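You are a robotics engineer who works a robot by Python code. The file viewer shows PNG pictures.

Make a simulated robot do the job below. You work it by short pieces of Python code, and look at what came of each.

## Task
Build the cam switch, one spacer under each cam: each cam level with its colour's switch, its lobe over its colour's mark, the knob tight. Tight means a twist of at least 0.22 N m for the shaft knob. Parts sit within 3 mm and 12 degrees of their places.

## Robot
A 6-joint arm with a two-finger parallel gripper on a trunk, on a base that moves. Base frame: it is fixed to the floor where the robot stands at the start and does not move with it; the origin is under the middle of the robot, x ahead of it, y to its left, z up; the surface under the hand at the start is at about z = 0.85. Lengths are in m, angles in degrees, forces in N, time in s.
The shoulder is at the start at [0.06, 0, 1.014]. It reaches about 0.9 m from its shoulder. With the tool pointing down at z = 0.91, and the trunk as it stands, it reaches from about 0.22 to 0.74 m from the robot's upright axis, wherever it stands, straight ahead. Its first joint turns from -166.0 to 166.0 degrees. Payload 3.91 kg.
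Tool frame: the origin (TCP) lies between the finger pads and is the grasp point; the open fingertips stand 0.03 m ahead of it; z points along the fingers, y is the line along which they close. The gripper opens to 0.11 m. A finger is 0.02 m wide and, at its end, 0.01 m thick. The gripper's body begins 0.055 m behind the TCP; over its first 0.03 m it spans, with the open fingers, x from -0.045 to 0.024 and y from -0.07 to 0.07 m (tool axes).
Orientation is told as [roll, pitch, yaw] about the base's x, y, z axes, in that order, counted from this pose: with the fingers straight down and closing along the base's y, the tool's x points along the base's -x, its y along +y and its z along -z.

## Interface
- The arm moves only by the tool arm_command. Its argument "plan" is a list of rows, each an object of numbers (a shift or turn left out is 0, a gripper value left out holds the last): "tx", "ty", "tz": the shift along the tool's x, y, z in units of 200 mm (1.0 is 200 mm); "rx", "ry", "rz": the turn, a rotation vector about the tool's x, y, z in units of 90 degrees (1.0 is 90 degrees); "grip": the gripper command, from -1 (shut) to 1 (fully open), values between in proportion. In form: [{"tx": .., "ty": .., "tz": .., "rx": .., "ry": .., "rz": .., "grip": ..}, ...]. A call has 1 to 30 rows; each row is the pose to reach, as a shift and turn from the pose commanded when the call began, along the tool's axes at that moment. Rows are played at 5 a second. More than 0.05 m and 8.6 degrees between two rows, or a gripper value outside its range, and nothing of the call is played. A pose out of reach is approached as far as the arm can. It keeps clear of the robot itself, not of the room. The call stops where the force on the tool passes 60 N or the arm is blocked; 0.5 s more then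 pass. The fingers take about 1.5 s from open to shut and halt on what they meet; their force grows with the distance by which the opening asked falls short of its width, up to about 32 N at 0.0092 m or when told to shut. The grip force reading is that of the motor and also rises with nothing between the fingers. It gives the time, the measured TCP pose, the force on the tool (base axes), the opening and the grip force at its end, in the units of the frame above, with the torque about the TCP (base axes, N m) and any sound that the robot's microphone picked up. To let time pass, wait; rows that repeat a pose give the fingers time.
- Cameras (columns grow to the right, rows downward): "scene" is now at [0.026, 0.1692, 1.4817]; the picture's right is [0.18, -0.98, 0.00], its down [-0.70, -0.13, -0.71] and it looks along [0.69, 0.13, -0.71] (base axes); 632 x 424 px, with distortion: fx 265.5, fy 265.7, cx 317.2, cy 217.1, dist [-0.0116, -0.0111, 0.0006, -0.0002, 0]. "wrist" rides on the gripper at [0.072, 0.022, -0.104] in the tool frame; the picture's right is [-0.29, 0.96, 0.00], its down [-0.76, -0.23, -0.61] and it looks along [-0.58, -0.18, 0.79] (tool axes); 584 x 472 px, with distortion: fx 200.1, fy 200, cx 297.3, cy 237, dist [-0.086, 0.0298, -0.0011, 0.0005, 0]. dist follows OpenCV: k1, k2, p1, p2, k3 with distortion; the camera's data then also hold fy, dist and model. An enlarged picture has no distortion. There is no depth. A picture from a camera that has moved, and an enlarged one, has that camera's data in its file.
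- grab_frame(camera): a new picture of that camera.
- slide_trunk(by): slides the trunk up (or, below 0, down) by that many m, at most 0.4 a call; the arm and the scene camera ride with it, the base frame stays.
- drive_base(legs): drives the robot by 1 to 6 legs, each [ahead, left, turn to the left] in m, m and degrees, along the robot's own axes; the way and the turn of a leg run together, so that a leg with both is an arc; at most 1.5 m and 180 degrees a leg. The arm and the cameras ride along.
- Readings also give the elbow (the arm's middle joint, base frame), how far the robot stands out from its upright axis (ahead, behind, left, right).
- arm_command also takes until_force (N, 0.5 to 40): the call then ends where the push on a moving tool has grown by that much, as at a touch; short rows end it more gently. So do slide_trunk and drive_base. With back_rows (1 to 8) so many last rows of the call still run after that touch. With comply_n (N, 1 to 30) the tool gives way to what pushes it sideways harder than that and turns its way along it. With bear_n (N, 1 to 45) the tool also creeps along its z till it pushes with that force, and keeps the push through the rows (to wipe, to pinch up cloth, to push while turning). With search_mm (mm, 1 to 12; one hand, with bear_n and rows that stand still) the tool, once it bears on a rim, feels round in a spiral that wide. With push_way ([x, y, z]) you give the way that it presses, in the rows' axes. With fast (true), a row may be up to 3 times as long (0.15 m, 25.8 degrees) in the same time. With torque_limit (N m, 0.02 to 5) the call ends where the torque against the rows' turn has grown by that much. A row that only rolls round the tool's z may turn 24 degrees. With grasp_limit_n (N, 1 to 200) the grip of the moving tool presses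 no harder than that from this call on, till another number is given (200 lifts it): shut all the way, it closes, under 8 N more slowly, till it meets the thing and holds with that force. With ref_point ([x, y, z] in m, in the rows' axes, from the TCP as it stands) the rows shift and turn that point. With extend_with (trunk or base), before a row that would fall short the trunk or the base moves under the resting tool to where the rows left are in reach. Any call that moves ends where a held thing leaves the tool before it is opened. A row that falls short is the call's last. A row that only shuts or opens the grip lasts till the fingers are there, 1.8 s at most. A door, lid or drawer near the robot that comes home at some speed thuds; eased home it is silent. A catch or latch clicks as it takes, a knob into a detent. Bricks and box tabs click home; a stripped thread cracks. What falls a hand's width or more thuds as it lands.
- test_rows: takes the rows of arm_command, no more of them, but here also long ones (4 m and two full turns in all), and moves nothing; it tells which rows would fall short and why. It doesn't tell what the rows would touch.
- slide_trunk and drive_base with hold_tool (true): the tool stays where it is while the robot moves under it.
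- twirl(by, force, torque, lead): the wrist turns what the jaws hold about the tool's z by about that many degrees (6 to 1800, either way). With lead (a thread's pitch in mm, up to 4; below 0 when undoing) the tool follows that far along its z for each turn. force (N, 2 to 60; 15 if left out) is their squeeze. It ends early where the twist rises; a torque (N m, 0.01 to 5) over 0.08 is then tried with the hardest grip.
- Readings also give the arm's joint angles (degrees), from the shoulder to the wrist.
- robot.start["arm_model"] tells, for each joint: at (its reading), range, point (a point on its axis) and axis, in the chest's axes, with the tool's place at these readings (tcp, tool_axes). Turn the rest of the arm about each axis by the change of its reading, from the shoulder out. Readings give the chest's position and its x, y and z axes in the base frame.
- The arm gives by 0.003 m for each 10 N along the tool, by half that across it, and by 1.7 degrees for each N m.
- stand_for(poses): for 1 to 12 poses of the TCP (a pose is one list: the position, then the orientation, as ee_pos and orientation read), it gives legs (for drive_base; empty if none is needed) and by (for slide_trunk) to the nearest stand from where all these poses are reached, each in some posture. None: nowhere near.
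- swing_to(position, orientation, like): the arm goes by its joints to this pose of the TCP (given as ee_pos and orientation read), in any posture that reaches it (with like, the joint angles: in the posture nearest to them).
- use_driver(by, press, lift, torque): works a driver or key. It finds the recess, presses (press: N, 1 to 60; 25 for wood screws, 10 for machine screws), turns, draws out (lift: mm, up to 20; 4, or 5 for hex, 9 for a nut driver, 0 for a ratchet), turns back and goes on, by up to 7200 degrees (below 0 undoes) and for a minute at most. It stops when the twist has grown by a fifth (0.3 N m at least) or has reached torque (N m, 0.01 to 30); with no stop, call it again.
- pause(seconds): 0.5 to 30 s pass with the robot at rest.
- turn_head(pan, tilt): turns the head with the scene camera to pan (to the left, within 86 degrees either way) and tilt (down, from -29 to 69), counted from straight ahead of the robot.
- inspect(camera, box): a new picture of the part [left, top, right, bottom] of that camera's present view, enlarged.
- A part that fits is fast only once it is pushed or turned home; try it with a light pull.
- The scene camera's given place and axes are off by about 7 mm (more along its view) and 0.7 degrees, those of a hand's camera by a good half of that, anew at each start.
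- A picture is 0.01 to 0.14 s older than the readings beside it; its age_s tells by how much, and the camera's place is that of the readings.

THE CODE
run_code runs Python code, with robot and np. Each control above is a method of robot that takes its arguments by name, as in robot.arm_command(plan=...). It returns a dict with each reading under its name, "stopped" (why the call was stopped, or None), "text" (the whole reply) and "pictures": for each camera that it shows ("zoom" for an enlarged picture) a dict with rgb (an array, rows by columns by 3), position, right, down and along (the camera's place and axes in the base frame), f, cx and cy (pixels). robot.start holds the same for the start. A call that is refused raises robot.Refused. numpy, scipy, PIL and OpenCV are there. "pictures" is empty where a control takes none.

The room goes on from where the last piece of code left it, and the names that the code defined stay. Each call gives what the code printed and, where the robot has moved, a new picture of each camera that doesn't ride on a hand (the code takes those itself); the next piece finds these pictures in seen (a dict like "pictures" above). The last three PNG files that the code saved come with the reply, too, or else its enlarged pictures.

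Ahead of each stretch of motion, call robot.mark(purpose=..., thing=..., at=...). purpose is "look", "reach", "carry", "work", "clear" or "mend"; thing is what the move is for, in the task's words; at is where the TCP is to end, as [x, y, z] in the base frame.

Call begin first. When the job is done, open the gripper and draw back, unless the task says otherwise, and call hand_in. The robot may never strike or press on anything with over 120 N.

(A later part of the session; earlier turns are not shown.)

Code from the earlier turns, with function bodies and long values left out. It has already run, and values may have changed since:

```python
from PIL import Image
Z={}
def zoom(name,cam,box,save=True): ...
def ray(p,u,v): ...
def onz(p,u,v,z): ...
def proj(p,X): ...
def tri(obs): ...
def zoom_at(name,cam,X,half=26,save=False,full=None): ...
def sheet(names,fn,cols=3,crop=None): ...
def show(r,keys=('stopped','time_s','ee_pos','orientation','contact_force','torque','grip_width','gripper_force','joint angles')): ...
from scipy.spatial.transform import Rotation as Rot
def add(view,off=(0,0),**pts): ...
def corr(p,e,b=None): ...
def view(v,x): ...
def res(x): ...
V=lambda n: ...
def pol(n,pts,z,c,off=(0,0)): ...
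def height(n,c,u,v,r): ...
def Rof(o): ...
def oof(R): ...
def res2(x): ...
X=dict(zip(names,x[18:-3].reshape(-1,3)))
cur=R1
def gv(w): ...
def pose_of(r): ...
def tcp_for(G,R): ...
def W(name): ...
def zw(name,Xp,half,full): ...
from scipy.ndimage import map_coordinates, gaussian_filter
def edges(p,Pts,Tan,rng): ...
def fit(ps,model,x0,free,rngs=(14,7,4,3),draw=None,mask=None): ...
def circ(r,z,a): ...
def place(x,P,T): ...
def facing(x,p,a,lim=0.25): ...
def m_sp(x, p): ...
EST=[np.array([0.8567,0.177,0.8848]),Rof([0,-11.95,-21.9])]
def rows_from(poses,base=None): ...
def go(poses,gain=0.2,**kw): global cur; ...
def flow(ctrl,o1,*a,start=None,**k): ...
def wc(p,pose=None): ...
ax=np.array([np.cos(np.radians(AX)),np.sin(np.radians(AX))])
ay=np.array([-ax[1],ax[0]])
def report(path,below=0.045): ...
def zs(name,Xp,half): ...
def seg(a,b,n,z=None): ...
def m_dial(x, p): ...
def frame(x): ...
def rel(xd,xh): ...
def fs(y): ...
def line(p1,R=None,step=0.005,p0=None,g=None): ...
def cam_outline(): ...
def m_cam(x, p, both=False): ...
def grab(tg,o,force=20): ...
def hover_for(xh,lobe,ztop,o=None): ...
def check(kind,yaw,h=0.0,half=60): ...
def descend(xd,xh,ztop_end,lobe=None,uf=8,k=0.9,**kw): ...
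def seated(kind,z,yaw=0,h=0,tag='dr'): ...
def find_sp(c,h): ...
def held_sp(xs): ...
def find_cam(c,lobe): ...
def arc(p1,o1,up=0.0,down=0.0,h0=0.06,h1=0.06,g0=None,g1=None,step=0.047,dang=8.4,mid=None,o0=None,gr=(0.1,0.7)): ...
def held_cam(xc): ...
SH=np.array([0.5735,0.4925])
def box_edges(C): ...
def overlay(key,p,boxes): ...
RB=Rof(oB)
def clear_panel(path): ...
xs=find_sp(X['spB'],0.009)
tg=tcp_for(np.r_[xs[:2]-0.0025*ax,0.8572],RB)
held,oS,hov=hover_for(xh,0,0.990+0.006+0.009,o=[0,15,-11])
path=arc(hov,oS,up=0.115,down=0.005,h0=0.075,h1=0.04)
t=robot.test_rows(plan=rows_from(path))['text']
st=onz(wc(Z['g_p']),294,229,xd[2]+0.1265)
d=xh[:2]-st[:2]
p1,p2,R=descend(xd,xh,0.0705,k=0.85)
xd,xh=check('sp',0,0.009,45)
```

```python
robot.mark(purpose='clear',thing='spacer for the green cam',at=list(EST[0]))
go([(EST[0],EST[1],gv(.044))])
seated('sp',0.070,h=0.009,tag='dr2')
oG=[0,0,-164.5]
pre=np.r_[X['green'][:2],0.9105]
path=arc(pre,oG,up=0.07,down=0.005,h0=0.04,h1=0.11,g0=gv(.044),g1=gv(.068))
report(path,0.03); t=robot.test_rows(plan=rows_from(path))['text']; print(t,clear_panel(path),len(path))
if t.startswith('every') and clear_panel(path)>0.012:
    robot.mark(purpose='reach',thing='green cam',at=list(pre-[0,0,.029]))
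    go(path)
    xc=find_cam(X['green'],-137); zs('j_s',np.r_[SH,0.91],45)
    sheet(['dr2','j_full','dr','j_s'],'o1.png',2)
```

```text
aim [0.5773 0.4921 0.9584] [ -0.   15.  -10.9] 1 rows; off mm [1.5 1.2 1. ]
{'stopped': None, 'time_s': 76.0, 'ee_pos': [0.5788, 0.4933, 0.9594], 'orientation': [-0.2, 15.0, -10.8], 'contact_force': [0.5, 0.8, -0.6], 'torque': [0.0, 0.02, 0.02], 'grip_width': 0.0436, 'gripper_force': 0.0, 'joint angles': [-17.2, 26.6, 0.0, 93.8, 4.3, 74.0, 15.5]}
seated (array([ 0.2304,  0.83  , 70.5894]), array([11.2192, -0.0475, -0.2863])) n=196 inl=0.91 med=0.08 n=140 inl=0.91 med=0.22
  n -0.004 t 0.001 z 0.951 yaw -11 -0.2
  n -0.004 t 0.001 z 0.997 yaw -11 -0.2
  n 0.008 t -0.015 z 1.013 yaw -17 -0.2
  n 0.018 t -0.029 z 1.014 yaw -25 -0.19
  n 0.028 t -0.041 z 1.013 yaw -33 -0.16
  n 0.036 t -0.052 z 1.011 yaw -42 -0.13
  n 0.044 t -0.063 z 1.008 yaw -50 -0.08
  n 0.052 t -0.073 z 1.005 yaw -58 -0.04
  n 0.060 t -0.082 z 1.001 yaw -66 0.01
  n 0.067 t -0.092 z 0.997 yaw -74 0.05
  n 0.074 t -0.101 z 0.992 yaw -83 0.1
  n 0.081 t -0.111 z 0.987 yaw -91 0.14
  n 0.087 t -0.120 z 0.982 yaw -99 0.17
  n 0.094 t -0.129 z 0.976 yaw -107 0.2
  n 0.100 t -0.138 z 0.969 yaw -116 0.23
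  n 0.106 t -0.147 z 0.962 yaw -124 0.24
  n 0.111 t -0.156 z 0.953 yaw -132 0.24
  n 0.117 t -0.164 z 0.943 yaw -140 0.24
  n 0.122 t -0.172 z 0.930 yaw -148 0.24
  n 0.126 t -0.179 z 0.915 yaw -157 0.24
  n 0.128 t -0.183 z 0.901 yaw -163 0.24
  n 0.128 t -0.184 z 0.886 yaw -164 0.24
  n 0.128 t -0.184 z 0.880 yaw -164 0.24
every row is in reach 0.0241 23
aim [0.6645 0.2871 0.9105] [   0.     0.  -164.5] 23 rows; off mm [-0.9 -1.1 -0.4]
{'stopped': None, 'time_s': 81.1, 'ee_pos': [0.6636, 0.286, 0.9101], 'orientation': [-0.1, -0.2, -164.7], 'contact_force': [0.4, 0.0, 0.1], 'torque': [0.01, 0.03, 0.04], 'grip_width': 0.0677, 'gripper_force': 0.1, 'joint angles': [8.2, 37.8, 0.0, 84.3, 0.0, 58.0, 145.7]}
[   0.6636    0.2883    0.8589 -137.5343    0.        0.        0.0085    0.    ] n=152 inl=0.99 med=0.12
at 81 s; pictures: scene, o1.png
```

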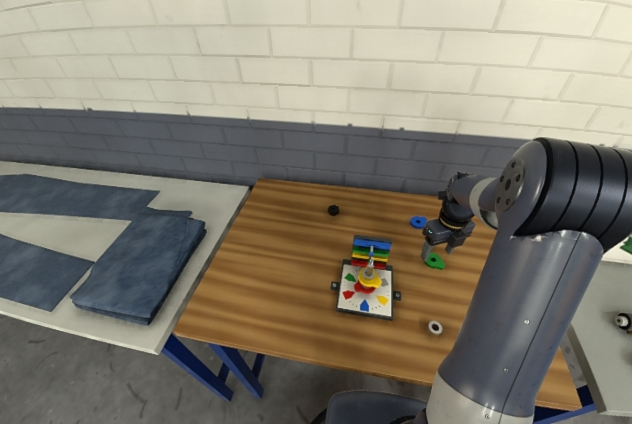

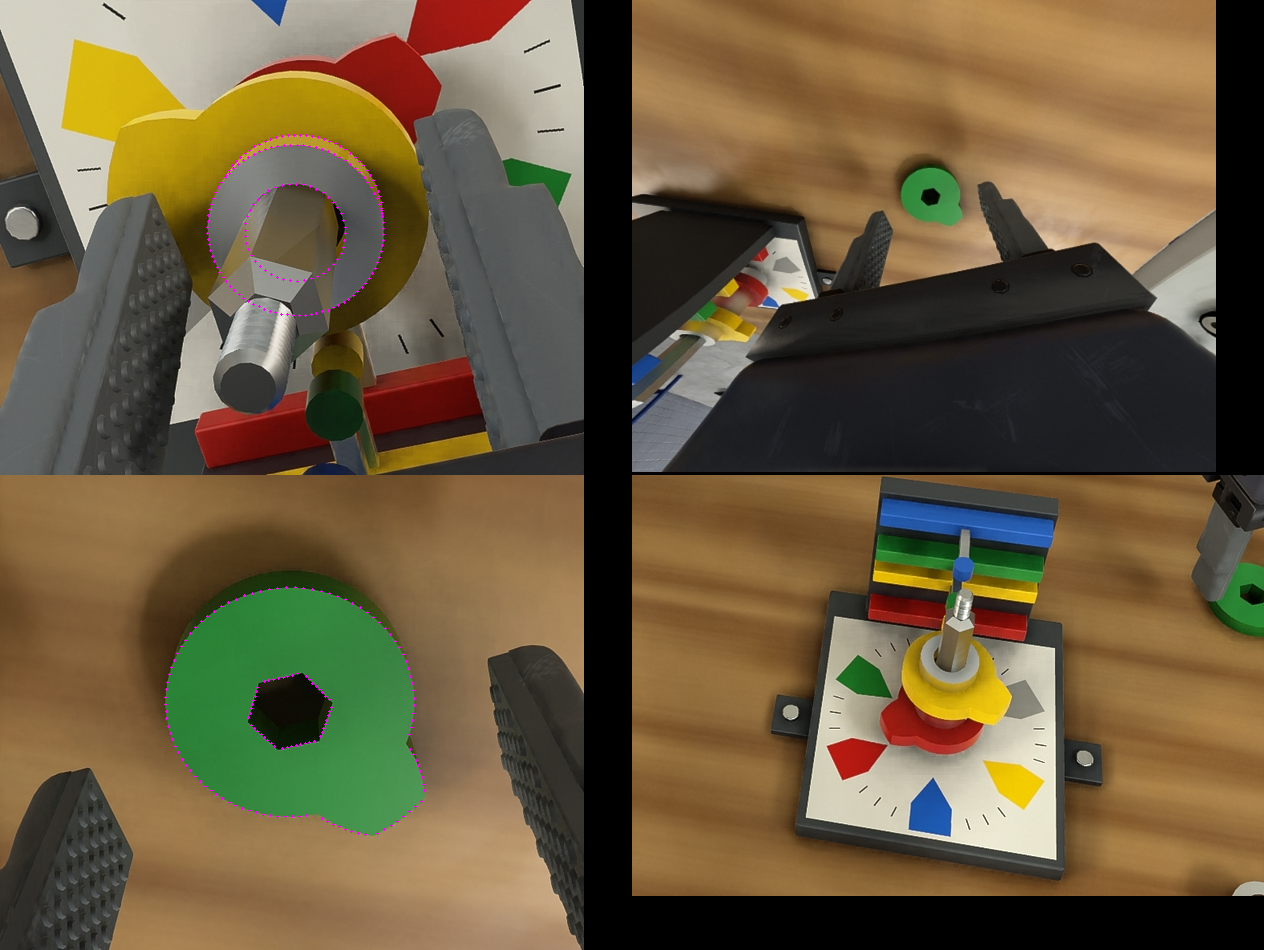

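```python
SH=np.array([0.5730,0.4924]); AX=-11.1
tg=np.r_[xc[:2]+[0.0003,-0.0004],0.8812]
robot.mark(purpose='reach',thing='green cam',at=list(tg))
grab(tg,oG); xh=held_cam(xc)
assert 0.045<cur['grip_width']<0.049 and np.abs(xh[4:6]).max()<2
oS=[0,0,oof(EST[1])[2]+(AX+60-xh[3])]
held,oS,hov=hover_for(xh,AX+60,1.005,o=oS); print(oS)
path=arc(hov,oS,up=0.015,down=0.005,h0=0.15,h1=0.045); t=robot.test_rows(plan=rows_from(path))['text']; print(t,clear_panel(path),len(path))
assert t.startswith('every') and clear_panel(path)>0.015
robot.mark(purpose='carry',thing='green cam',at=list(hov))
go(path)
xd,xh=check('cam',AX+60)
```

```text
aim [0.6639 0.2879 0.8812] [   0.     0.  -164.5] 6 rows; off mm [-0.5 -0.6 -0.4]
{'stopped': None, 'time_s': 83.4, 'ee_pos': [0.6634, 0.2873, 0.8808], 'orientation': [0.0, 0.1, -164.6], 'contact_force': [-0.9, -0.5, 0.5], 'torque': [0.03, -0.01, 0.04], 'grip_width': 0.0469, 'gripper_force': 18.7, 'joint angles': [8.0, 40.5, 0.0, 85.9, 0.0, 53.4, 145.9]}
[   0.6635    0.288     0.8592 -137.5074   -0.1099    0.0796    0.0085    0.    ] n=149 inl=0.92 med=0.14 [-0.0002 -0.0003  0.0219]
[0, 0, np.float64(21.887425574185016)]
would fall short: row 24, 25, 26 (row 24: joint 6 at its end (1 is at the shoulder); short by 0.008 m and 174.0 degrees; another posture of the arm reaches the last pose; with extend_with the robot looks for a place from which the rows are in reach) 0.0278 26
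Traceback (most recent call last):
  File "code42", line 10, in <module>
    assert t.startswith('every') and clear_panel(path)>0.015
           ^^^^^^^^^^^^^^^^^^^^^^^^^^^^^^^^^^^^^^^^^^^^^^^^^
AssertionError
at 83 s; pictures: scene, 201_zoom.png
```

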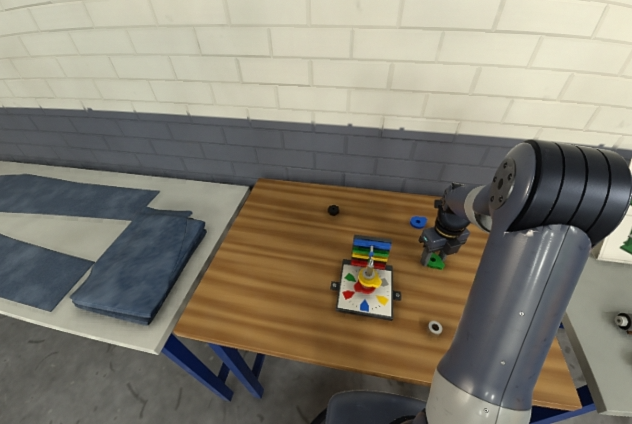

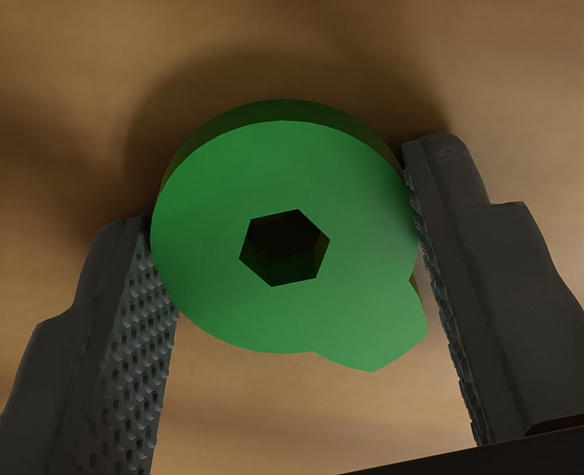

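```python
def rows_from(poses,base=None):
    p0,Ra=base or EST; rows=[]; prev=np.zeros(3)
    for p,R,g in poses:
        t=Ra.T@(p-p0)/0.2; w=np.degrees(Rot.from_matrix(Ra.T@R).as_rotvec())
        if np.linalg.norm(w-prev)>180: w=w*(1-360/np.linalg.norm(w))
        prev=w; w=w/90
        row=dict(tx=t[0],ty=t[1],tz=t[2],rx=w[0],ry=w[1],rz=w[2])
        if g is not None: row['grip']=g
        rows.append({k:float(v) for k,v in row.items()})
    return rows
t=robot.test_rows(plan=rows_from(path))['text']; print(t)
assert t.startswith('every')
robot.mark(purpose='carry',thing='green cam',at=list(hov))
go(path)
xd,xh=check('cam',AX+60)
```

```text
every row is in reach
aim [0.5727 0.4926 1.0269] [ 0.   0.  21.9] 26 rows; off mm [0.9 1.  0.8]
{'stopped': None, 'time_s': 89.0, 'ee_pos': [0.5736, 0.4936, 1.0277], 'orientation': [0.0, 0.0, 21.9], 'contact_force': [0.3, 0.0, -0.7], 'torque': [-0.03, 0.01, 0.0], 'grip_width': 0.0469, 'gripper_force': 18.1, 'joint angles': [-19.6, 12.6, 0.0, 97.6, 0.1, 69.8, -13.2]}
dial [  0.5737   0.492    0.864  -11.2032   0.0408  -0.1313] n=223 inl=0.98 med=0.08
part [ 0.5732  0.4926  1.0051 49.0819  0.0239 -0.2493] n=145 inl=0.92 med=0.11 held [-0.0003 -0.0003  0.022 ]
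rel (array([ -0.2578,   0.7228, 141.0662]), array([60.2852, -0.119 ,  0.0063]))
at 89 s; pictures: scene, o1.png
```

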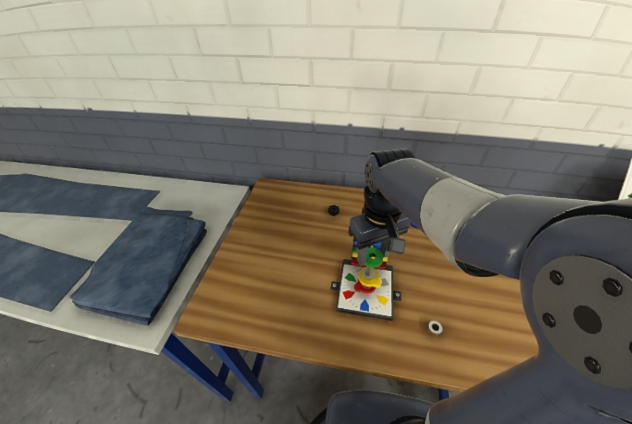

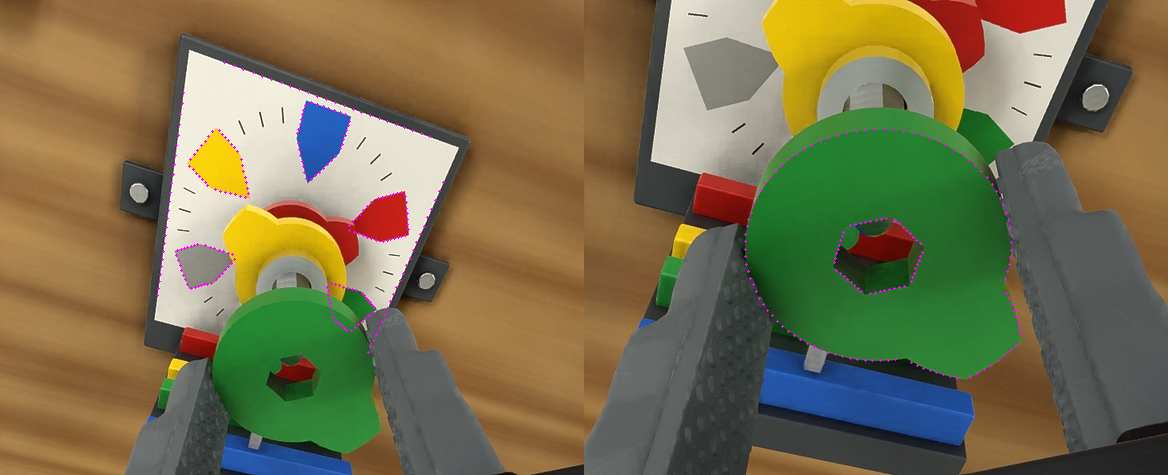

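```python
p1,p2,R=descend(xd,xh,0.0793,60,k=0.5)
robot.mark(purpose='carry',thing='green cam',at=list(p2))
go(line(p1,R,step=.006)+line(p2,R,p0=p1),until_force=7)
xd,xh=check('cam',AX+60)
```

```text
aim [0.5729 0.4925 0.9653] [ 0.   0.  21.6] 13 rows; off mm [ 0.3  0.4 -1.1]
{'stopped': None, 'time_s': 92.0, 'ee_pos': [0.5732, 0.4929, 0.9642], 'orientation': [-0.2, 0.0, 21.5], 'contact_force': [1.2, -2.2, 0.3], 'torque': [-0.01, -0.02, 0.02], 'grip_width': 0.0469, 'gripper_force': 18.3, 'joint angles': [-19.7, 17.8, 0.0, 103.3, -0.1, 58.9, -12.5]}
dial [  0.5737   0.4921   0.8632 -10.9644   0.1752  -0.1844] n=196 inl=0.98 med=0.09
part [ 0.5734  0.4924  0.943  48.849   0.1359 -0.3142] n=105 inl=0.85 med=0.18 held [-0.0003 -0.0003  0.0221]
rel (array([-0.0673,  0.4831, 79.837 ]), array([59.8136, -0.1349, -0.0138]))
at 92 s; pictures: scene, o1.png
```

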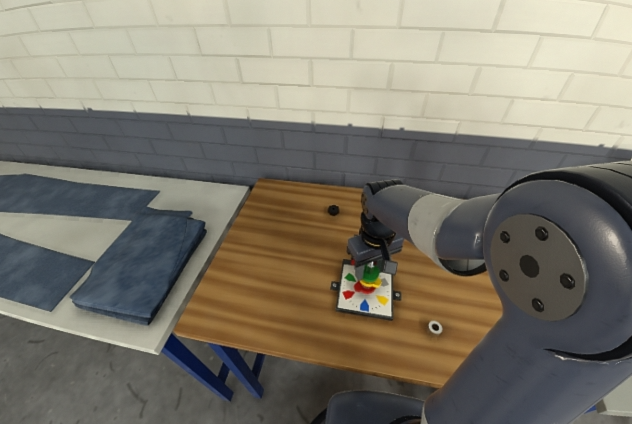

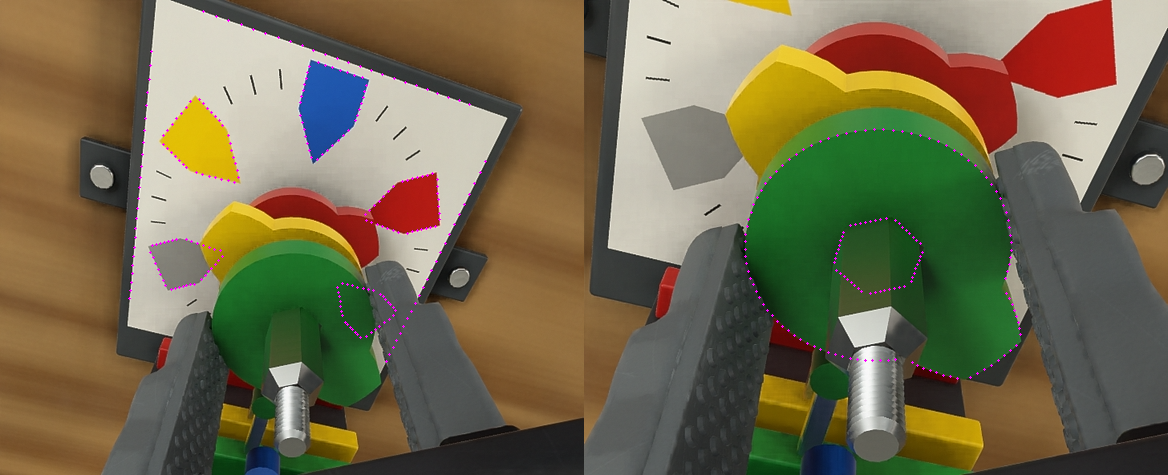

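```python
robot.mark(purpose='clear',thing='green cam',at=list(EST[0]))
go([(EST[0],EST[1],gv(.058))])
seated('cam',0.0795,60,tag='dr2')
oA=[0,0,21.5]
pre=np.r_[X['spA'][:2],0.8705+0.018+0.03]
path=arc(pre,oA,up=0.06,down=0.005,h0=0.05,h1=0.10,g0=gv(.058),g1=gv(.05),gr=(.3,.8))
report(path,0.03); t=robot.test_rows(plan=rows_from(path+[(pre-[0,0,.033],Rof(oA),None)]))['text']; print(t,clear_panel(path),len(path))
if t.startswith('every') and clear_panel(path)>0.012:
    robot.mark(purpose='reach',thing='spacer for the blue cam',at=list(pre-[0,0,.031]))
    go(path)
    xs=find_sp(X['spA'],0.021); zs('j_s',np.r_[SH,0.91],45)
    sheet(['dr2','d_full','dr','j_s'],'o1.png',2)
```

```text
aim [0.573  0.4926 0.9651] [-0.   0.  21.6] 1 rows; off mm [-1.4  2.3  0. ]
{'stopped': None, 'time_s': 92.6, 'ee_pos': [0.5716, 0.4949, 0.9651], 'orientation': [-0.2, 0.1, 21.5], 'contact_force': [-0.4, 0.3, -0.2], 'torque': [0.0, -0.04, 0.0], 'grip_width': 0.0581, 'gripper_force': 0.0, 'joint angles': [-19.8, 17.8, 0.0, 103.4, -0.1, 58.8, -12.4]}
seated (array([-0.1763,  0.3846, 80.1369]), array([59.6508,  0.1564, -0.1651])) n=213 inl=0.98 med=0.08 n=102 inl=0.91 med=0.19
  n -0.000 t 0.001 z 0.954 yaw 22 0.05
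  n -0.000 t 0.001 z 0.994 yaw 22 0.05
  n -0.013 t -0.027 z 1.014 yaw 22 0.05
  n -0.030 t -0.063 z 1.008 yaw 22 0.05
  n -0.045 t -0.097 z 0.992 yaw 22 0.01
  n -0.059 t -0.128 z 0.969 yaw 22 -0.06
  n -0.070 t -0.152 z 0.938 yaw 22 -0.09
  n -0.075 t -0.162 z 0.910 yaw 22 -0.09
  n -0.076 t -0.163 z 0.893 yaw 22 -0.09
  n -0.076 t -0.163 z 0.889 yaw 22 -0.09
every row is in reach 0.0284 10
aim [0.4675 0.3466 0.9185] [ 0.   0.  21.5] 10 rows; off mm [ 0.9 -0.8 -1.5]
{'stopped': None, 'time_s': 95.1, 'ee_pos': [0.4684, 0.3458, 0.917], 'orientation': [0.1, 0.1, 21.5], 'contact_force': [-0.3, 0.7, -0.5], 'torque': [-0.01, 0.0, 0.02], 'grip_width': 0.0487, 'gripper_force': 0.1, 'joint angles': [9.7, 11.4, 0.0, 122.5, 0.1, 46.3, -42.1]}
[0.4664 0.3464 0.8712 0.     0.     0.     0.0149 0.0085 0.0206] n=173 inl=0.99 med=0.19
at 95 s; pictures: scene, o1.png
```

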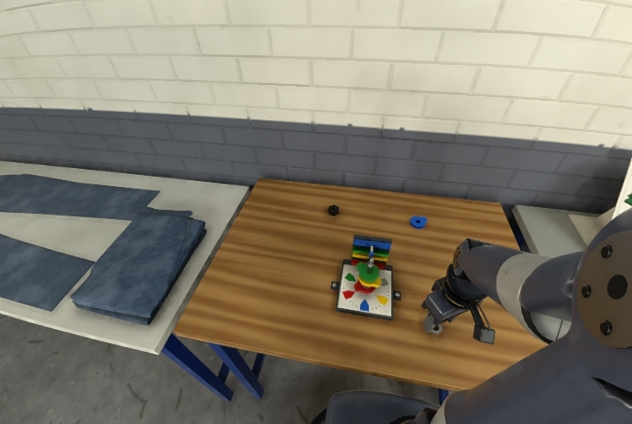

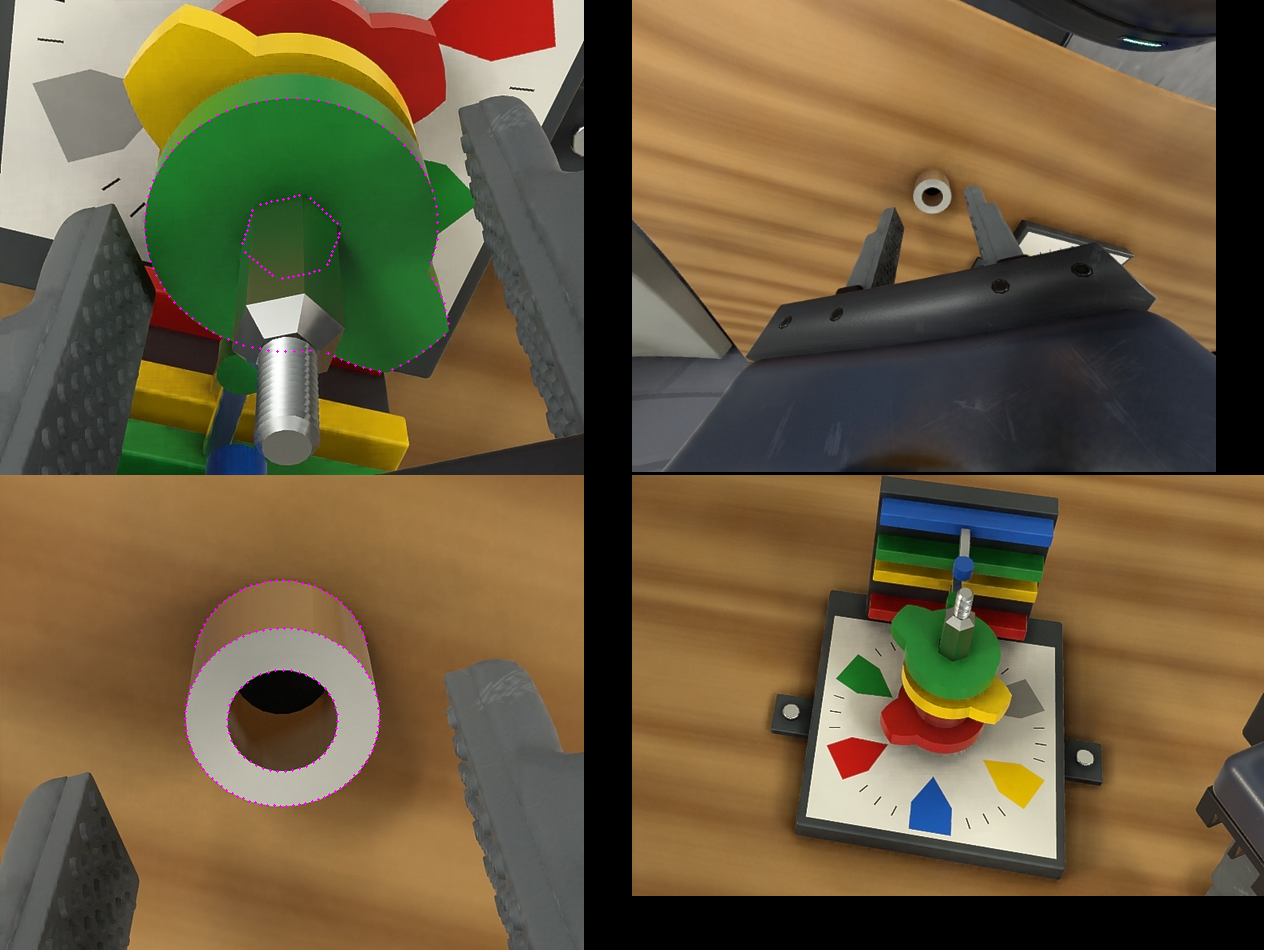

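```python
tg=np.r_[xs[:2],xs[2]-0.012+0.0296]
robot.mark(purpose='reach',thing='spacer for the blue cam',at=list(tg))
grab(tg,oA); xh=held_sp(xs)
assert 0.026<cur['grip_width']<0.031 and np.abs(xh[4:6]).max()<2
held,oS,hov=hover_for(xh,0,0.990+0.006+0.0206,o=oA)
path=arc(hov,oS,up=0.015,down=0.005,h0=0.16,h1=0.05); report(path,0.038)
t=robot.test_rows(plan=rows_from(path))['text']; print(t,clear_panel(path),len(path))
assert t.startswith('every') and clear_panel(path)>0.015
robot.mark(purpose='carry',thing='spacer for the blue cam',at=list(hov))
go(path)
xd,xh=check('sp',0,0.0206,50)
```

```text
aim [0.4664 0.3464 0.8888] [ 0.   0.  21.5] 6 rows; off mm [ 0.   0.7 -0.2]
{'stopped': None, 'time_s': 97.7, 'ee_pos': [0.4664, 0.3471, 0.8886], 'orientation': [0.0, 0.0, 21.5], 'contact_force': [0.1, 0.3, 0.4], 'torque': [-0.02, -0.02, 0.0], 'grip_width': 0.0288, 'gripper_force': 18.3, 'joint angles': [9.8, 15.9, 0.0, 124.7, 0.2, 39.3, -42.3]}
[ 0.4662  0.3462  0.8705  0.     -0.0115  0.3336  0.0149  0.0085  0.0206] n=164 inl=0.93 med=0.23 [ 0.0003 -0.0003  0.0183]
  n -0.077 t -0.163 z 0.871 yaw 22 None
  n -0.074 t -0.157 z 0.916 yaw 22 None
  n -0.066 t -0.140 z 0.958 yaw 22 None
  n -0.053 t -0.113 z 0.991 yaw 22 None
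  n -0.036 t -0.077 z 1.015 yaw 22 None
  n -0.018 t -0.037 z 1.025 yaw 22 None
  n -0.004 t -0.007 z 1.018 yaw 22 None
  n 0.000 t 0.000 z 1.002 yaw 22 None
  n 0.000 t 0.000 z 0.997 yaw 22 None
every row is in reach 0.0377 9
aim [0.5732 0.4928 1.0349] [ 0.   0.  21.5] 9 rows; off mm [ 0.6  2.1 -1.6]
{'stopped': None, 'time_s': 100.0, 'ee_pos': [0.5738, 0.4949, 1.0333], 'orientation': [0.0, 0.0, 21.5], 'contact_force': [-0.6, 0.1, 0.3], 'torque': [0.0, 0.0, 0.02], 'grip_width': 0.0288, 'gripper_force': 18.8, 'joint angles': [-19.8, 12.2, 0.0, 96.7, 0.1, 70.9, -12.5]}
dial [  0.573    0.4909   0.8645 -11.0911   0.0236  -0.1009] n=220 inl=0.99 med=0.08
part [0.5731 0.4928 1.0164 0.     0.0179 0.3412] n=157 inl=0.94 med=0.20 held [ 0.0003 -0.0002  0.0182]
rel (array([ -0.0389,   2.0174, 151.9083]), array([11.0913,  0.4327, -0.0906]))
at 100 s; pictures: scene, o1.png
```

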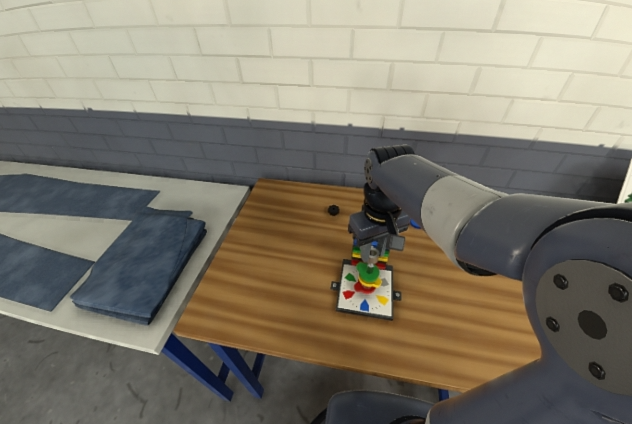

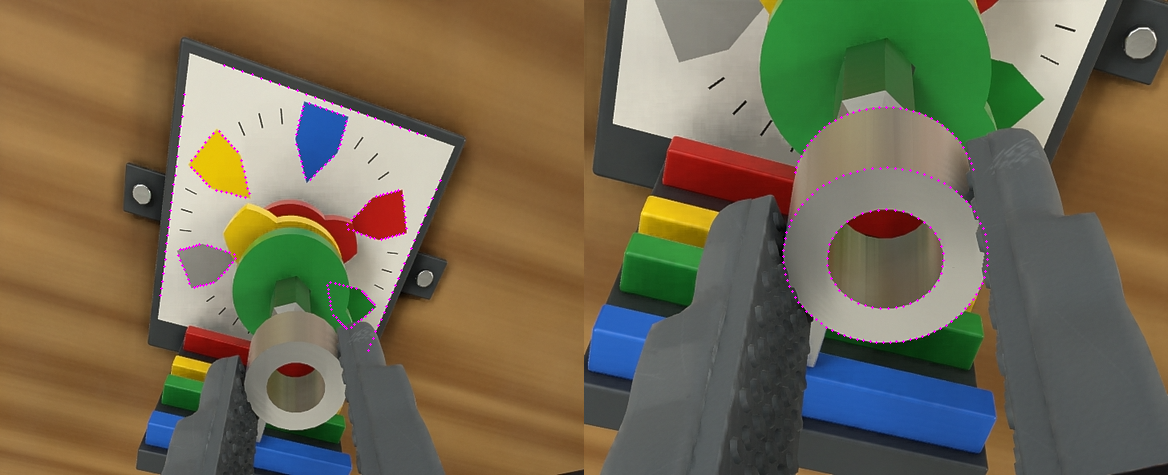

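```python
p1,p2,R=descend(xd,xh,0.1003,k=0.6)
go(line(p1,R,step=.006)+line(p2,R,p0=p1),until_force=7)
xd,xh=check('sp',0,0.0206,50)
```

```text
aim [0.5731 0.4921 0.9829] [ 0.   0.  21.5] 11 rows; off mm [0.7 0.5 1.8]
{'stopped': None, 'time_s': 102.7, 'ee_pos': [0.5738, 0.4926, 0.9847], 'orientation': [0.0, 0.0, 21.5], 'contact_force': [0.1, 0.2, 0.0], 'torque': [0.01, 0.01, 0.01], 'grip_width': 0.0288, 'gripper_force': 18.3, 'joint angles': [-19.4, 16.1, 0.0, 101.8, 0.1, 62.0, -12.9]}
dial [  0.5733   0.4922   0.8636 -11.1015   0.0535  -0.1194] n=218 inl=0.96 med=0.09
part [0.5731 0.4919 0.9651 0.     0.0272 0.2922] n=150 inl=0.86 med=0.25 held [ 0.0003 -0.0002  0.0182]
rel (array([  0.0101,  -0.2929, 101.5239]), array([11.1017,  0.3988, -0.1051]))
at 103 s; pictures: scene, o1.png
```

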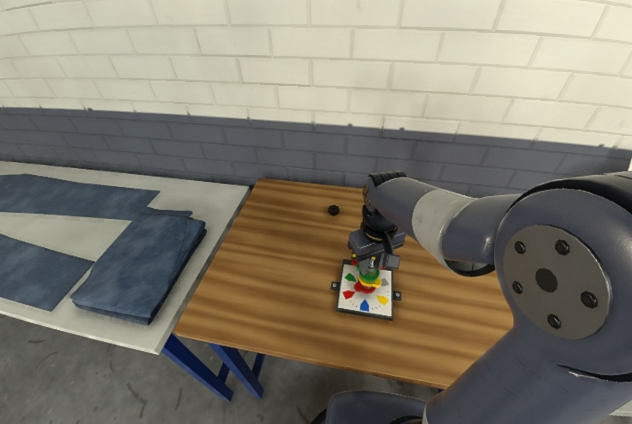

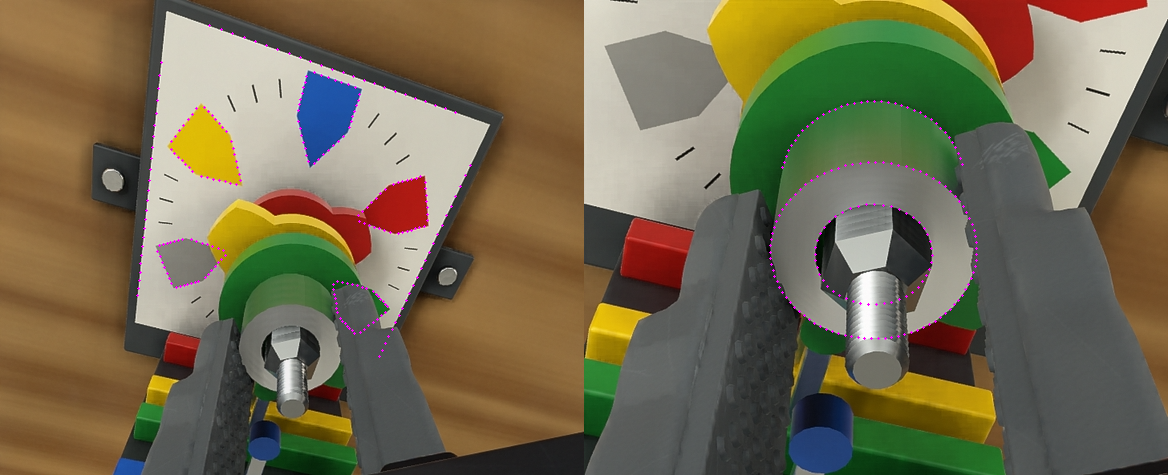

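```python
robot.mark(purpose='clear',thing='spacer for the blue cam',at=list(EST[0]))
go([(EST[0],EST[1],gv(.044))])
seated('sp',0.1005,h=0.0206,tag='dr2')
zw('thread',np.r_[SH,0.981],30,Z['i_full']); THREAD=wc(Z['thread'])
oL=[0,0,94]
pre=np.r_[X['blue'][:2],0.9105]
path=arc(pre,oL,up=0.045,down=0.005,h0=0.07,h1=0.10,g0=gv(.044),g1=gv(.068))
t=robot.test_rows(plan=rows_from(path))['text']; print(t,clear_panel(path),len(path))
if t.startswith('every') and clear_panel(path)>0.012:
    robot.mark(purpose='reach',thing='blue cam',at=list(pre-[0,0,.029]))
    go(path)
    xc=find_cam(X['blue'],-64.3)
    sheet(['dr2','j_full','dr','thread'],'o1.png',2)
```

```text
aim [0.5733 0.4922 0.9833] [ 0.   0.  21.5] 1 rows; off mm [ 0.3 -0.1  1.3]
{'stopped': None, 'time_s': 103.2, 'ee_pos': [0.5736, 0.4921, 0.9846], 'orientation': [0.0, 0.1, 21.5], 'contact_force': [-0.3, 0.0, -0.6], 'torque': [-0.01, -0.01, 0.0], 'grip_width': 0.0438, 'gripper_force': 0.1, 'joint angles': [-19.4, 16.1, 0.0, 101.8, 0.0, 62.0, -12.9]}
seated (array([  0.2162,  -0.289 , 101.0354]), array([11.119 ,  0.1365, -0.1205])) n=207 inl=0.96 med=0.08 n=161 inl=0.91 med=0.24
every row is in reach 0.0277 14
aim [0.8157 0.2896 0.9105] [ 0.  0. 94.] 14 rows; off mm [-2.1  0.6  1.3]
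{'stopped': None, 'time_s': 107.0, 'ee_pos': [0.8136, 0.2902, 0.9118], 'orientation': [-0.1, -0.3, 94.1], 'contact_force': [0.3, -0.1, 0.1], 'torque': [0.03, 0.02, 0.05], 'grip_width': 0.0687, 'gripper_force': 0.1, 'joint angles': [3.3, 58.1, 0.0, 46.9, 0.2, 75.0, -108.2]}
[  0.816    0.2892   0.8594 -64.3695   0.       0.       0.0085   0.    ] n=151 inl=0.99 med=0.13
at 107 s; pictures: scene, o1.png
```

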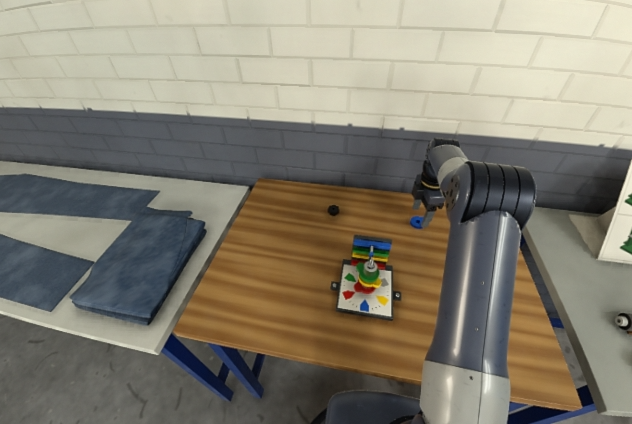

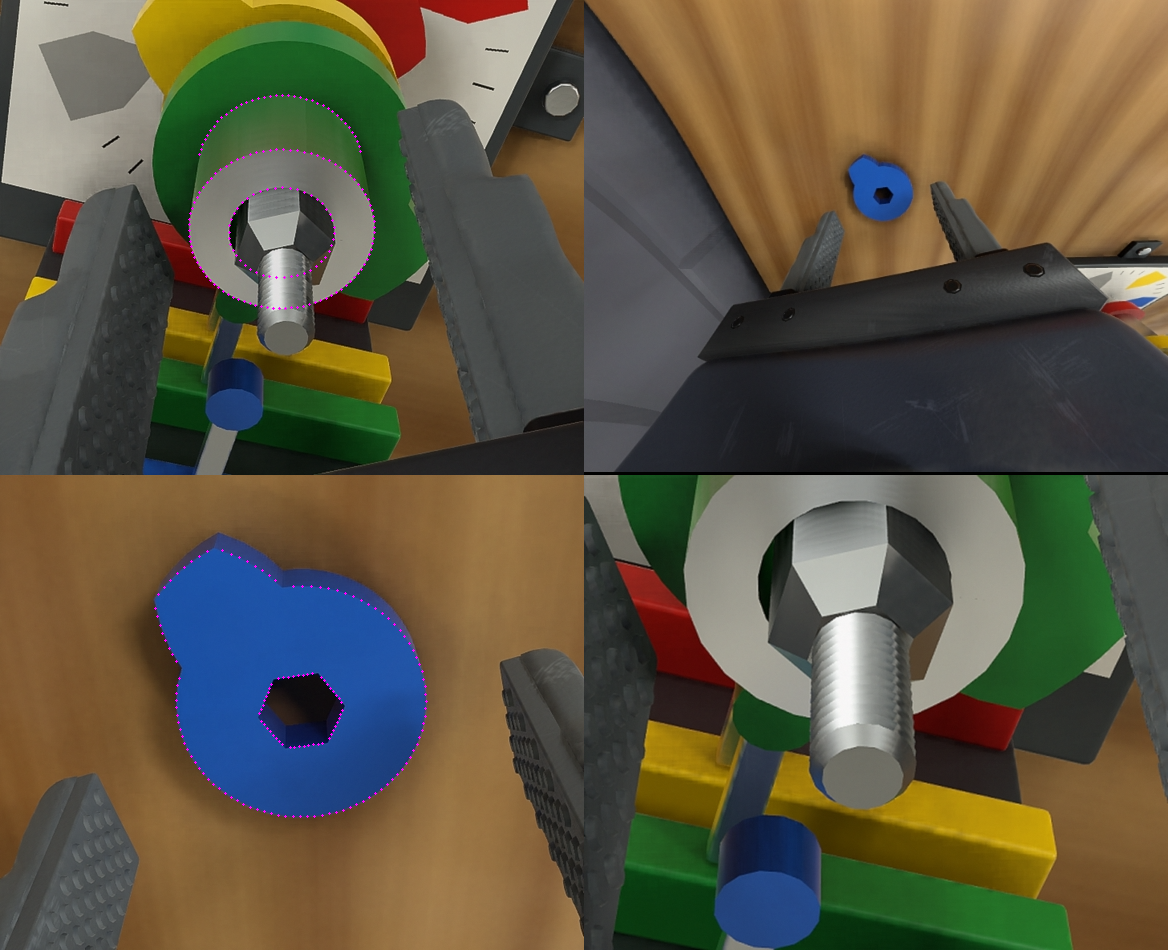

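```python
tg=np.r_[xc[:2],0.8813]
robot.mark(purpose='reach',thing='blue cam',at=list(tg))
grab(tg,oL); xh=held_cam(xc)
assert 0.045<cur['grip_width']<0.049 and np.abs(xh[4:6]).max()<2
SH=np.array([0.5733,0.4923])
held,oS,hov=hover_for(xh,AX+180,1.005); print(oS)
path=arc(hov,oS,up=0.015,down=0.005,h0=0.14,h1=0.06); t=robot.test_rows(plan=rows_from(path))['text']; print(t,clear_panel(path),len(path))
assert t.startswith('every') and clear_panel(path)>0.015
robot.mark(purpose='carry',thing='blue cam',at=list(hov))
go(path)
xd,xh=check('cam',AX+180)
```

```text
aim [0.816  0.2892 0.8813] [ 0.  0. 94.] 6 rows; off mm [1.8 0.6 1. ]
{'stopped': None, 'time_s': 109.4, 'ee_pos': [0.8178, 0.2898, 0.8823], 'orientation': [-0.2, -0.2, 94.1], 'contact_force': [-0.6, 0.1, -0.5], 'torque': [0.01, -0.04, -0.02], 'grip_width': 0.0471, 'gripper_force': 18.0, 'joint angles': [3.2, 60.4, 0.0, 47.6, 0.2, 71.9, -108.1]}
[  0.8167   0.2887   0.8591 -64.5008   0.1099   0.2511   0.0085   0.    ] n=149 inl=0.95 med=0.12 [ 0.0006 -0.0003  0.0224]
[0, 0, np.float64(-32.57927244959207)]
every row is in reach 0.038 19
aim [0.574  0.4922 1.0274] [  0.    0.  -32.6] 19 rows; off mm [-0.6 -0.4 -0.9]
{'stopped': None, 'time_s': 114.1, 'ee_pos': [0.5734, 0.4918, 1.0265], 'orientation': [0.2, 0.0, -32.5], 'contact_force': [-0.1, 0.5, 0.7], 'torque': [0.0, 0.01, -0.01], 'grip_width': 0.047, 'gripper_force': 17.8, 'joint angles': [-19.2, 12.6, 0.0, 97.7, 0.2, 69.6, 40.9]}
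dial [  0.5739   0.4923   0.8644 -11.1742  -0.2367  -0.133 ] n=196 inl=0.99 med=0.08
part [  0.5733   0.4921   1.0047 169.0821   0.217   -0.518 ] n=147 inl=0.95 med=0.13 held [ 0.0005 -0.0004  0.0225]
rel (array([ -0.118 ,  -0.7512, 140.33  ]), array([-179.7437,   -0.2898,    0.5197]))
at 114 s; pictures: scene, o1.png
```

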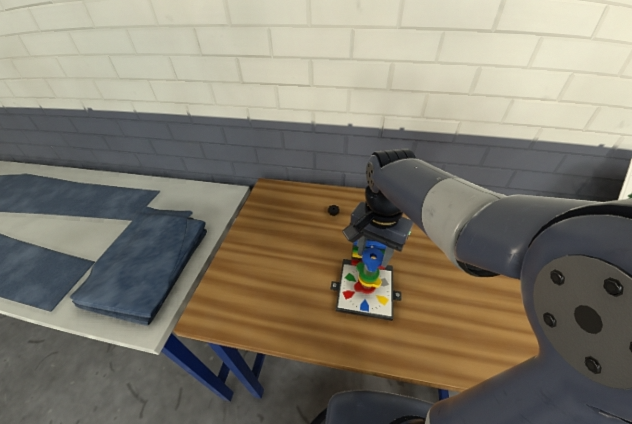

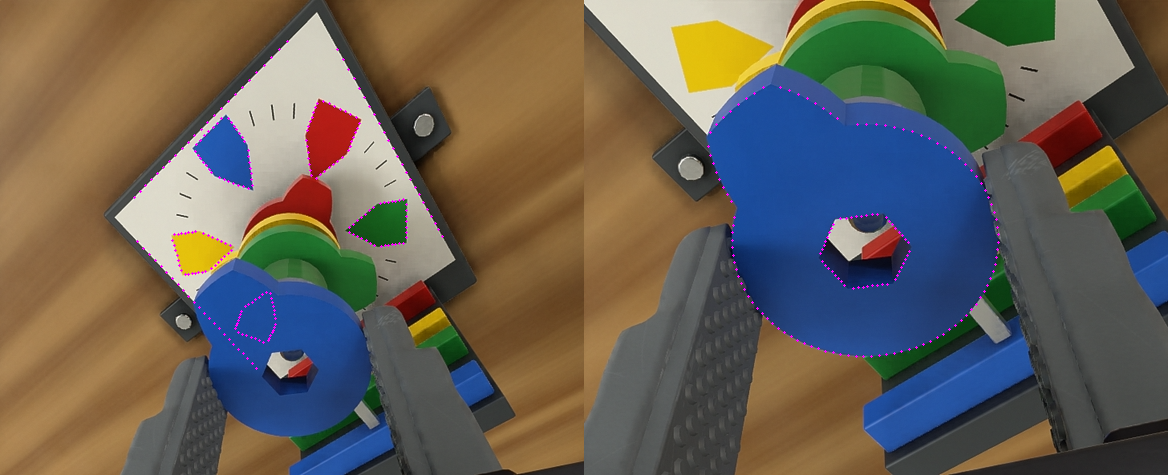

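```python
p1,p2,R=descend(xd,xh,0.1098,180,k=0.5)
robot.mark(purpose='carry',thing='blue cam',at=list(p2))
go(line(p1,R,step=.006)+line(p2,R,p0=p1,step=.0045),until_force=7)
xd,xh=check('cam',AX+180)
```

```text
aim [0.574  0.4926 0.9967] [  0.    0.  -32.8] 7 rows; off mm [ 0.4 -1.8 -0.2]
{'stopped': None, 'time_s': 116.0, 'ee_pos': [0.5744, 0.4908, 0.9965], 'orientation': [0.3, 0.0, -33.0], 'contact_force': [1.2, 2.4, 0.5], 'torque': [0.03, -0.05, -0.01], 'grip_width': 0.047, 'gripper_force': 18.5, 'joint angles': [-19.2, 14.9, 0.0, 100.6, 0.3, 64.3, 41.3]}
dial [  0.5736   0.4924   0.8636 -10.9743  -0.2522  -0.1521] n=202 inl=1.00 med=0.08
part [  0.5735   0.4923   0.9742 168.6309   0.3069  -0.3358] n=143 inl=0.90 med=0.14 held [ 0.0005 -0.0003  0.0224]
rel (array([  0.3185,  -0.5603, 110.5902]), array([179.6045,  -0.074 ,   0.5838]))
at 116 s; pictures: scene, o1.png
```

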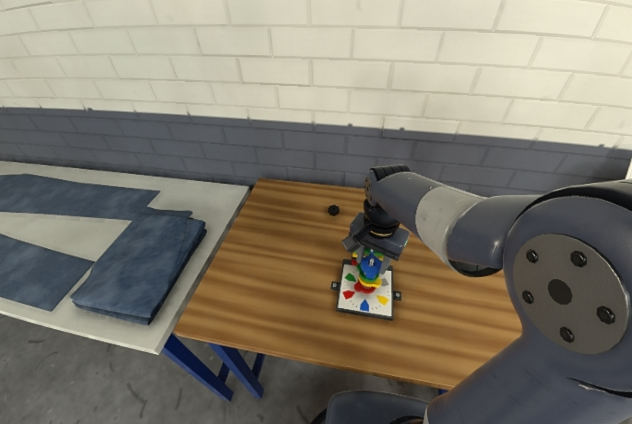

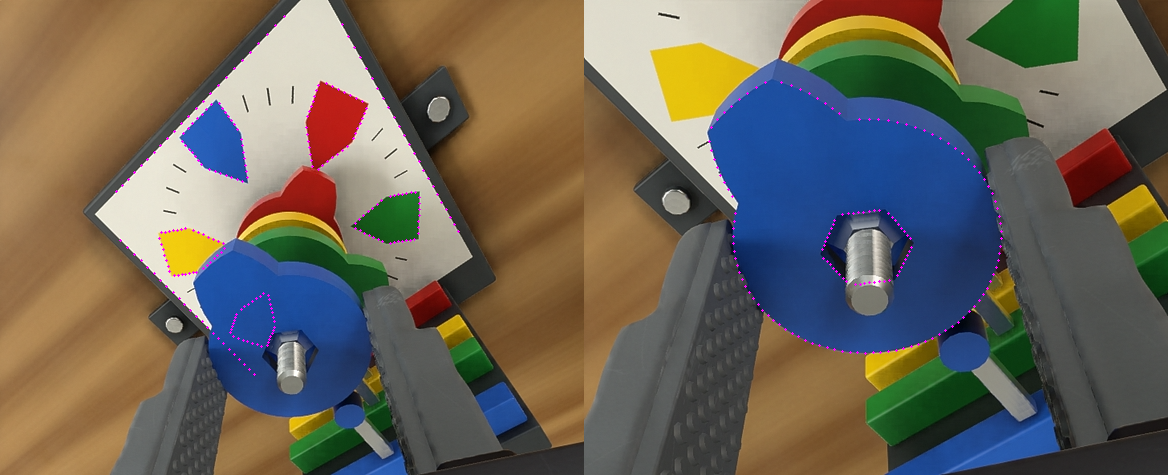

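```python
print(pol('b_knob',[(241,96),(304,113),(313,163),(259,201),(191,198),(154,152),(177,110),(217,150),(252,151)],X['knob'][2],X['knob']))
p=THREAD; st=onz(p,862-584,777-475,0.9903); print(st, np.linalg.norm(onz(p,810-584,770-475,0.989)-onz(p,916-584,770-475,0.989)))
zz=np.arange(0.975,0.989,0.00005); side=np.array(p['right']).copy(); side[2]=0; side/=np.linalg.norm(side)
toc=np.array(p['position'])-st; toc[2]=0; toc/=np.linalg.norm(toc)
g=p['rgb'].astype(float).mean(2)
for a in (-70,-50,-30,0,30,50,70):
    Q=st[:2]+0.0039*(np.sin(np.radians(a))*side+np.cos(np.radians(a))*toc)[:2]
    uv=proj(p,np.c_[np.tile(Q,(len(zz),1)),zz]); s=map_coordinates(g,[uv[:,1],uv[:,0]],order=1); s=s-gaussian_filter(s,25)
    per=np.arange(0.0006,0.003,0.00002); A=[abs((s*np.exp(2j*np.pi*zz/q)).sum()) for q in per]; i=int(np.argmax(A)); print(a,round(per[i]*1000,2),round(A[i]))
Image.fromarray(p['rgb'][110:350,190:370]).resize((720,960),Image.LANCZOS).save('o1.png')
```

```text
[(18.89, -8.4), (21.64, -55.9), (19.88, -107.0), (19.51, -164.5), (20.6, 147.6), (19.44, 93.1), (19.24, 43.6), (4.11, 99.5), (4.61, -105.5)]
[0.5746 0.4928 0.9903] 0.008050418512545468
-70 1.26 531
-50 1.26 1480
-30 1.3 856
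0 1.26 273
30 1.26 708
50 1.26 2468
70 1.3 655
at 116 s; pictures: o1.png
```

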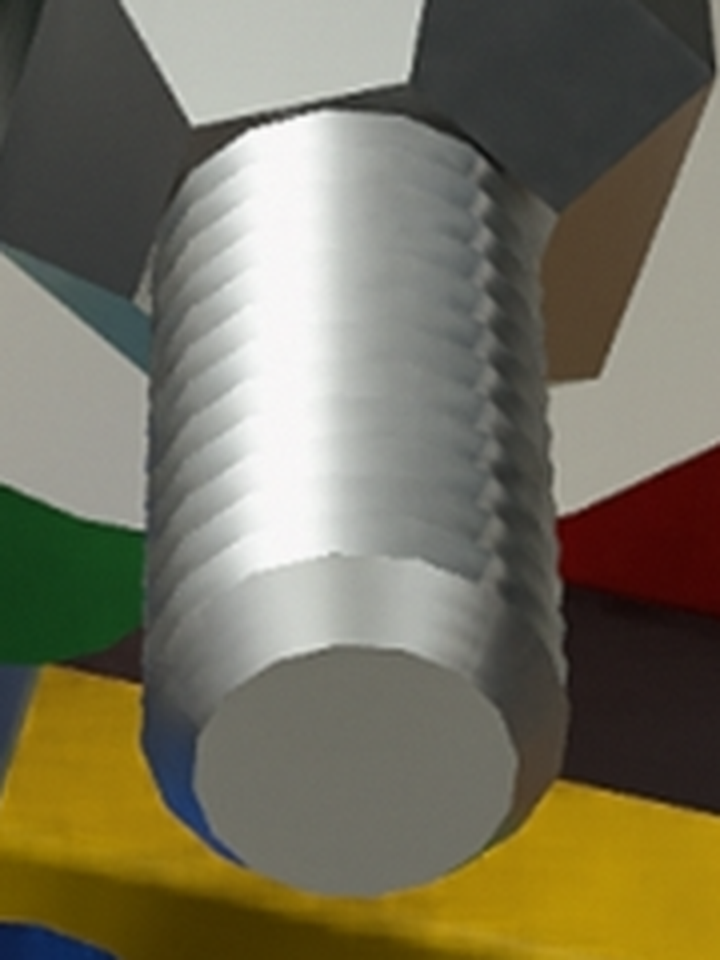

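```python
robot.mark(purpose='clear',thing='blue cam',at=list(EST[0]))
go([(EST[0],EST[1],gv(.058))])
seated('cam',0.110,180,tag='dr2')
oK=[0,0,31.3]
pre=np.r_[X['knob'][:2],0.875+0.017+0.03]
path=arc(pre,oK,up=0.035,down=0.005,h0=0.06,h1=0.10,g0=gv(.058),g1=gv(.058))
t=robot.test_rows(plan=rows_from(path))['text']; print(t,clear_panel(path),len(path))
if t.startswith('every') and clear_panel(path)>0.012:
    robot.mark(purpose='reach',thing='shaft knob',at=list(pre-[0,0,.03]))
    go(path)
    f=W('k_full'); zw('k_knob',X['knob']-[0,0,.005],42,f)
    Z['k_br']={'rgb':(255*(Z['k_knob']['rgb']/255.)**0.5).astype(np.uint8)}
    zs('j_s',np.r_[SH,0.91],45)
    sheet(['dr2','k_full','k_br','j_s'],'o1.png',2)
```

```text
aim [0.5741 0.4922 0.9966] [  0.1  -0.  -32.9] 1 rows; off mm [-0.4 -1.4 -0.1]
{'stopped': None, 'time_s': 116.5, 'ee_pos': [0.5737, 0.4908, 0.9965], 'orientation': [0.3, 0.0, -33.0], 'contact_force': [1.0, -0.7, -0.3], 'torque': [-0.04, 0.01, 0.0], 'grip_width': 0.0578, 'gripper_force': 0.0, 'joint angles': [-19.2, 15.0, 0.0, 100.6, 0.2, 64.2, 41.3]}
seated (array([  0.1369,  -0.3335, 110.4746]), array([179.6555,   0.1618,   0.1448])) n=206 inl=0.99 med=0.08 n=145 inl=0.91 med=0.11
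every row is in reach 0.0346 13
aim [0.8669 0.5627 0.922 ] [ 0.   0.  31.3] 13 rows; off mm [0.7 0.8 0. ]
{'stopped': None, 'time_s': 119.6, 'ee_pos': [0.8676, 0.5635, 0.922], 'orientation': [-0.3, 0.1, 31.0], 'contact_force': [-0.1, 1.0, -0.2], 'torque': [0.02, -0.01, 0.03], 'grip_width': 0.0578, 'gripper_force': 0.0, 'joint angles': [-21.8, 67.2, 0.0, 27.2, -0.2, 85.6, -20.0]}
at 120 s; pictures: scene, o1.png
```

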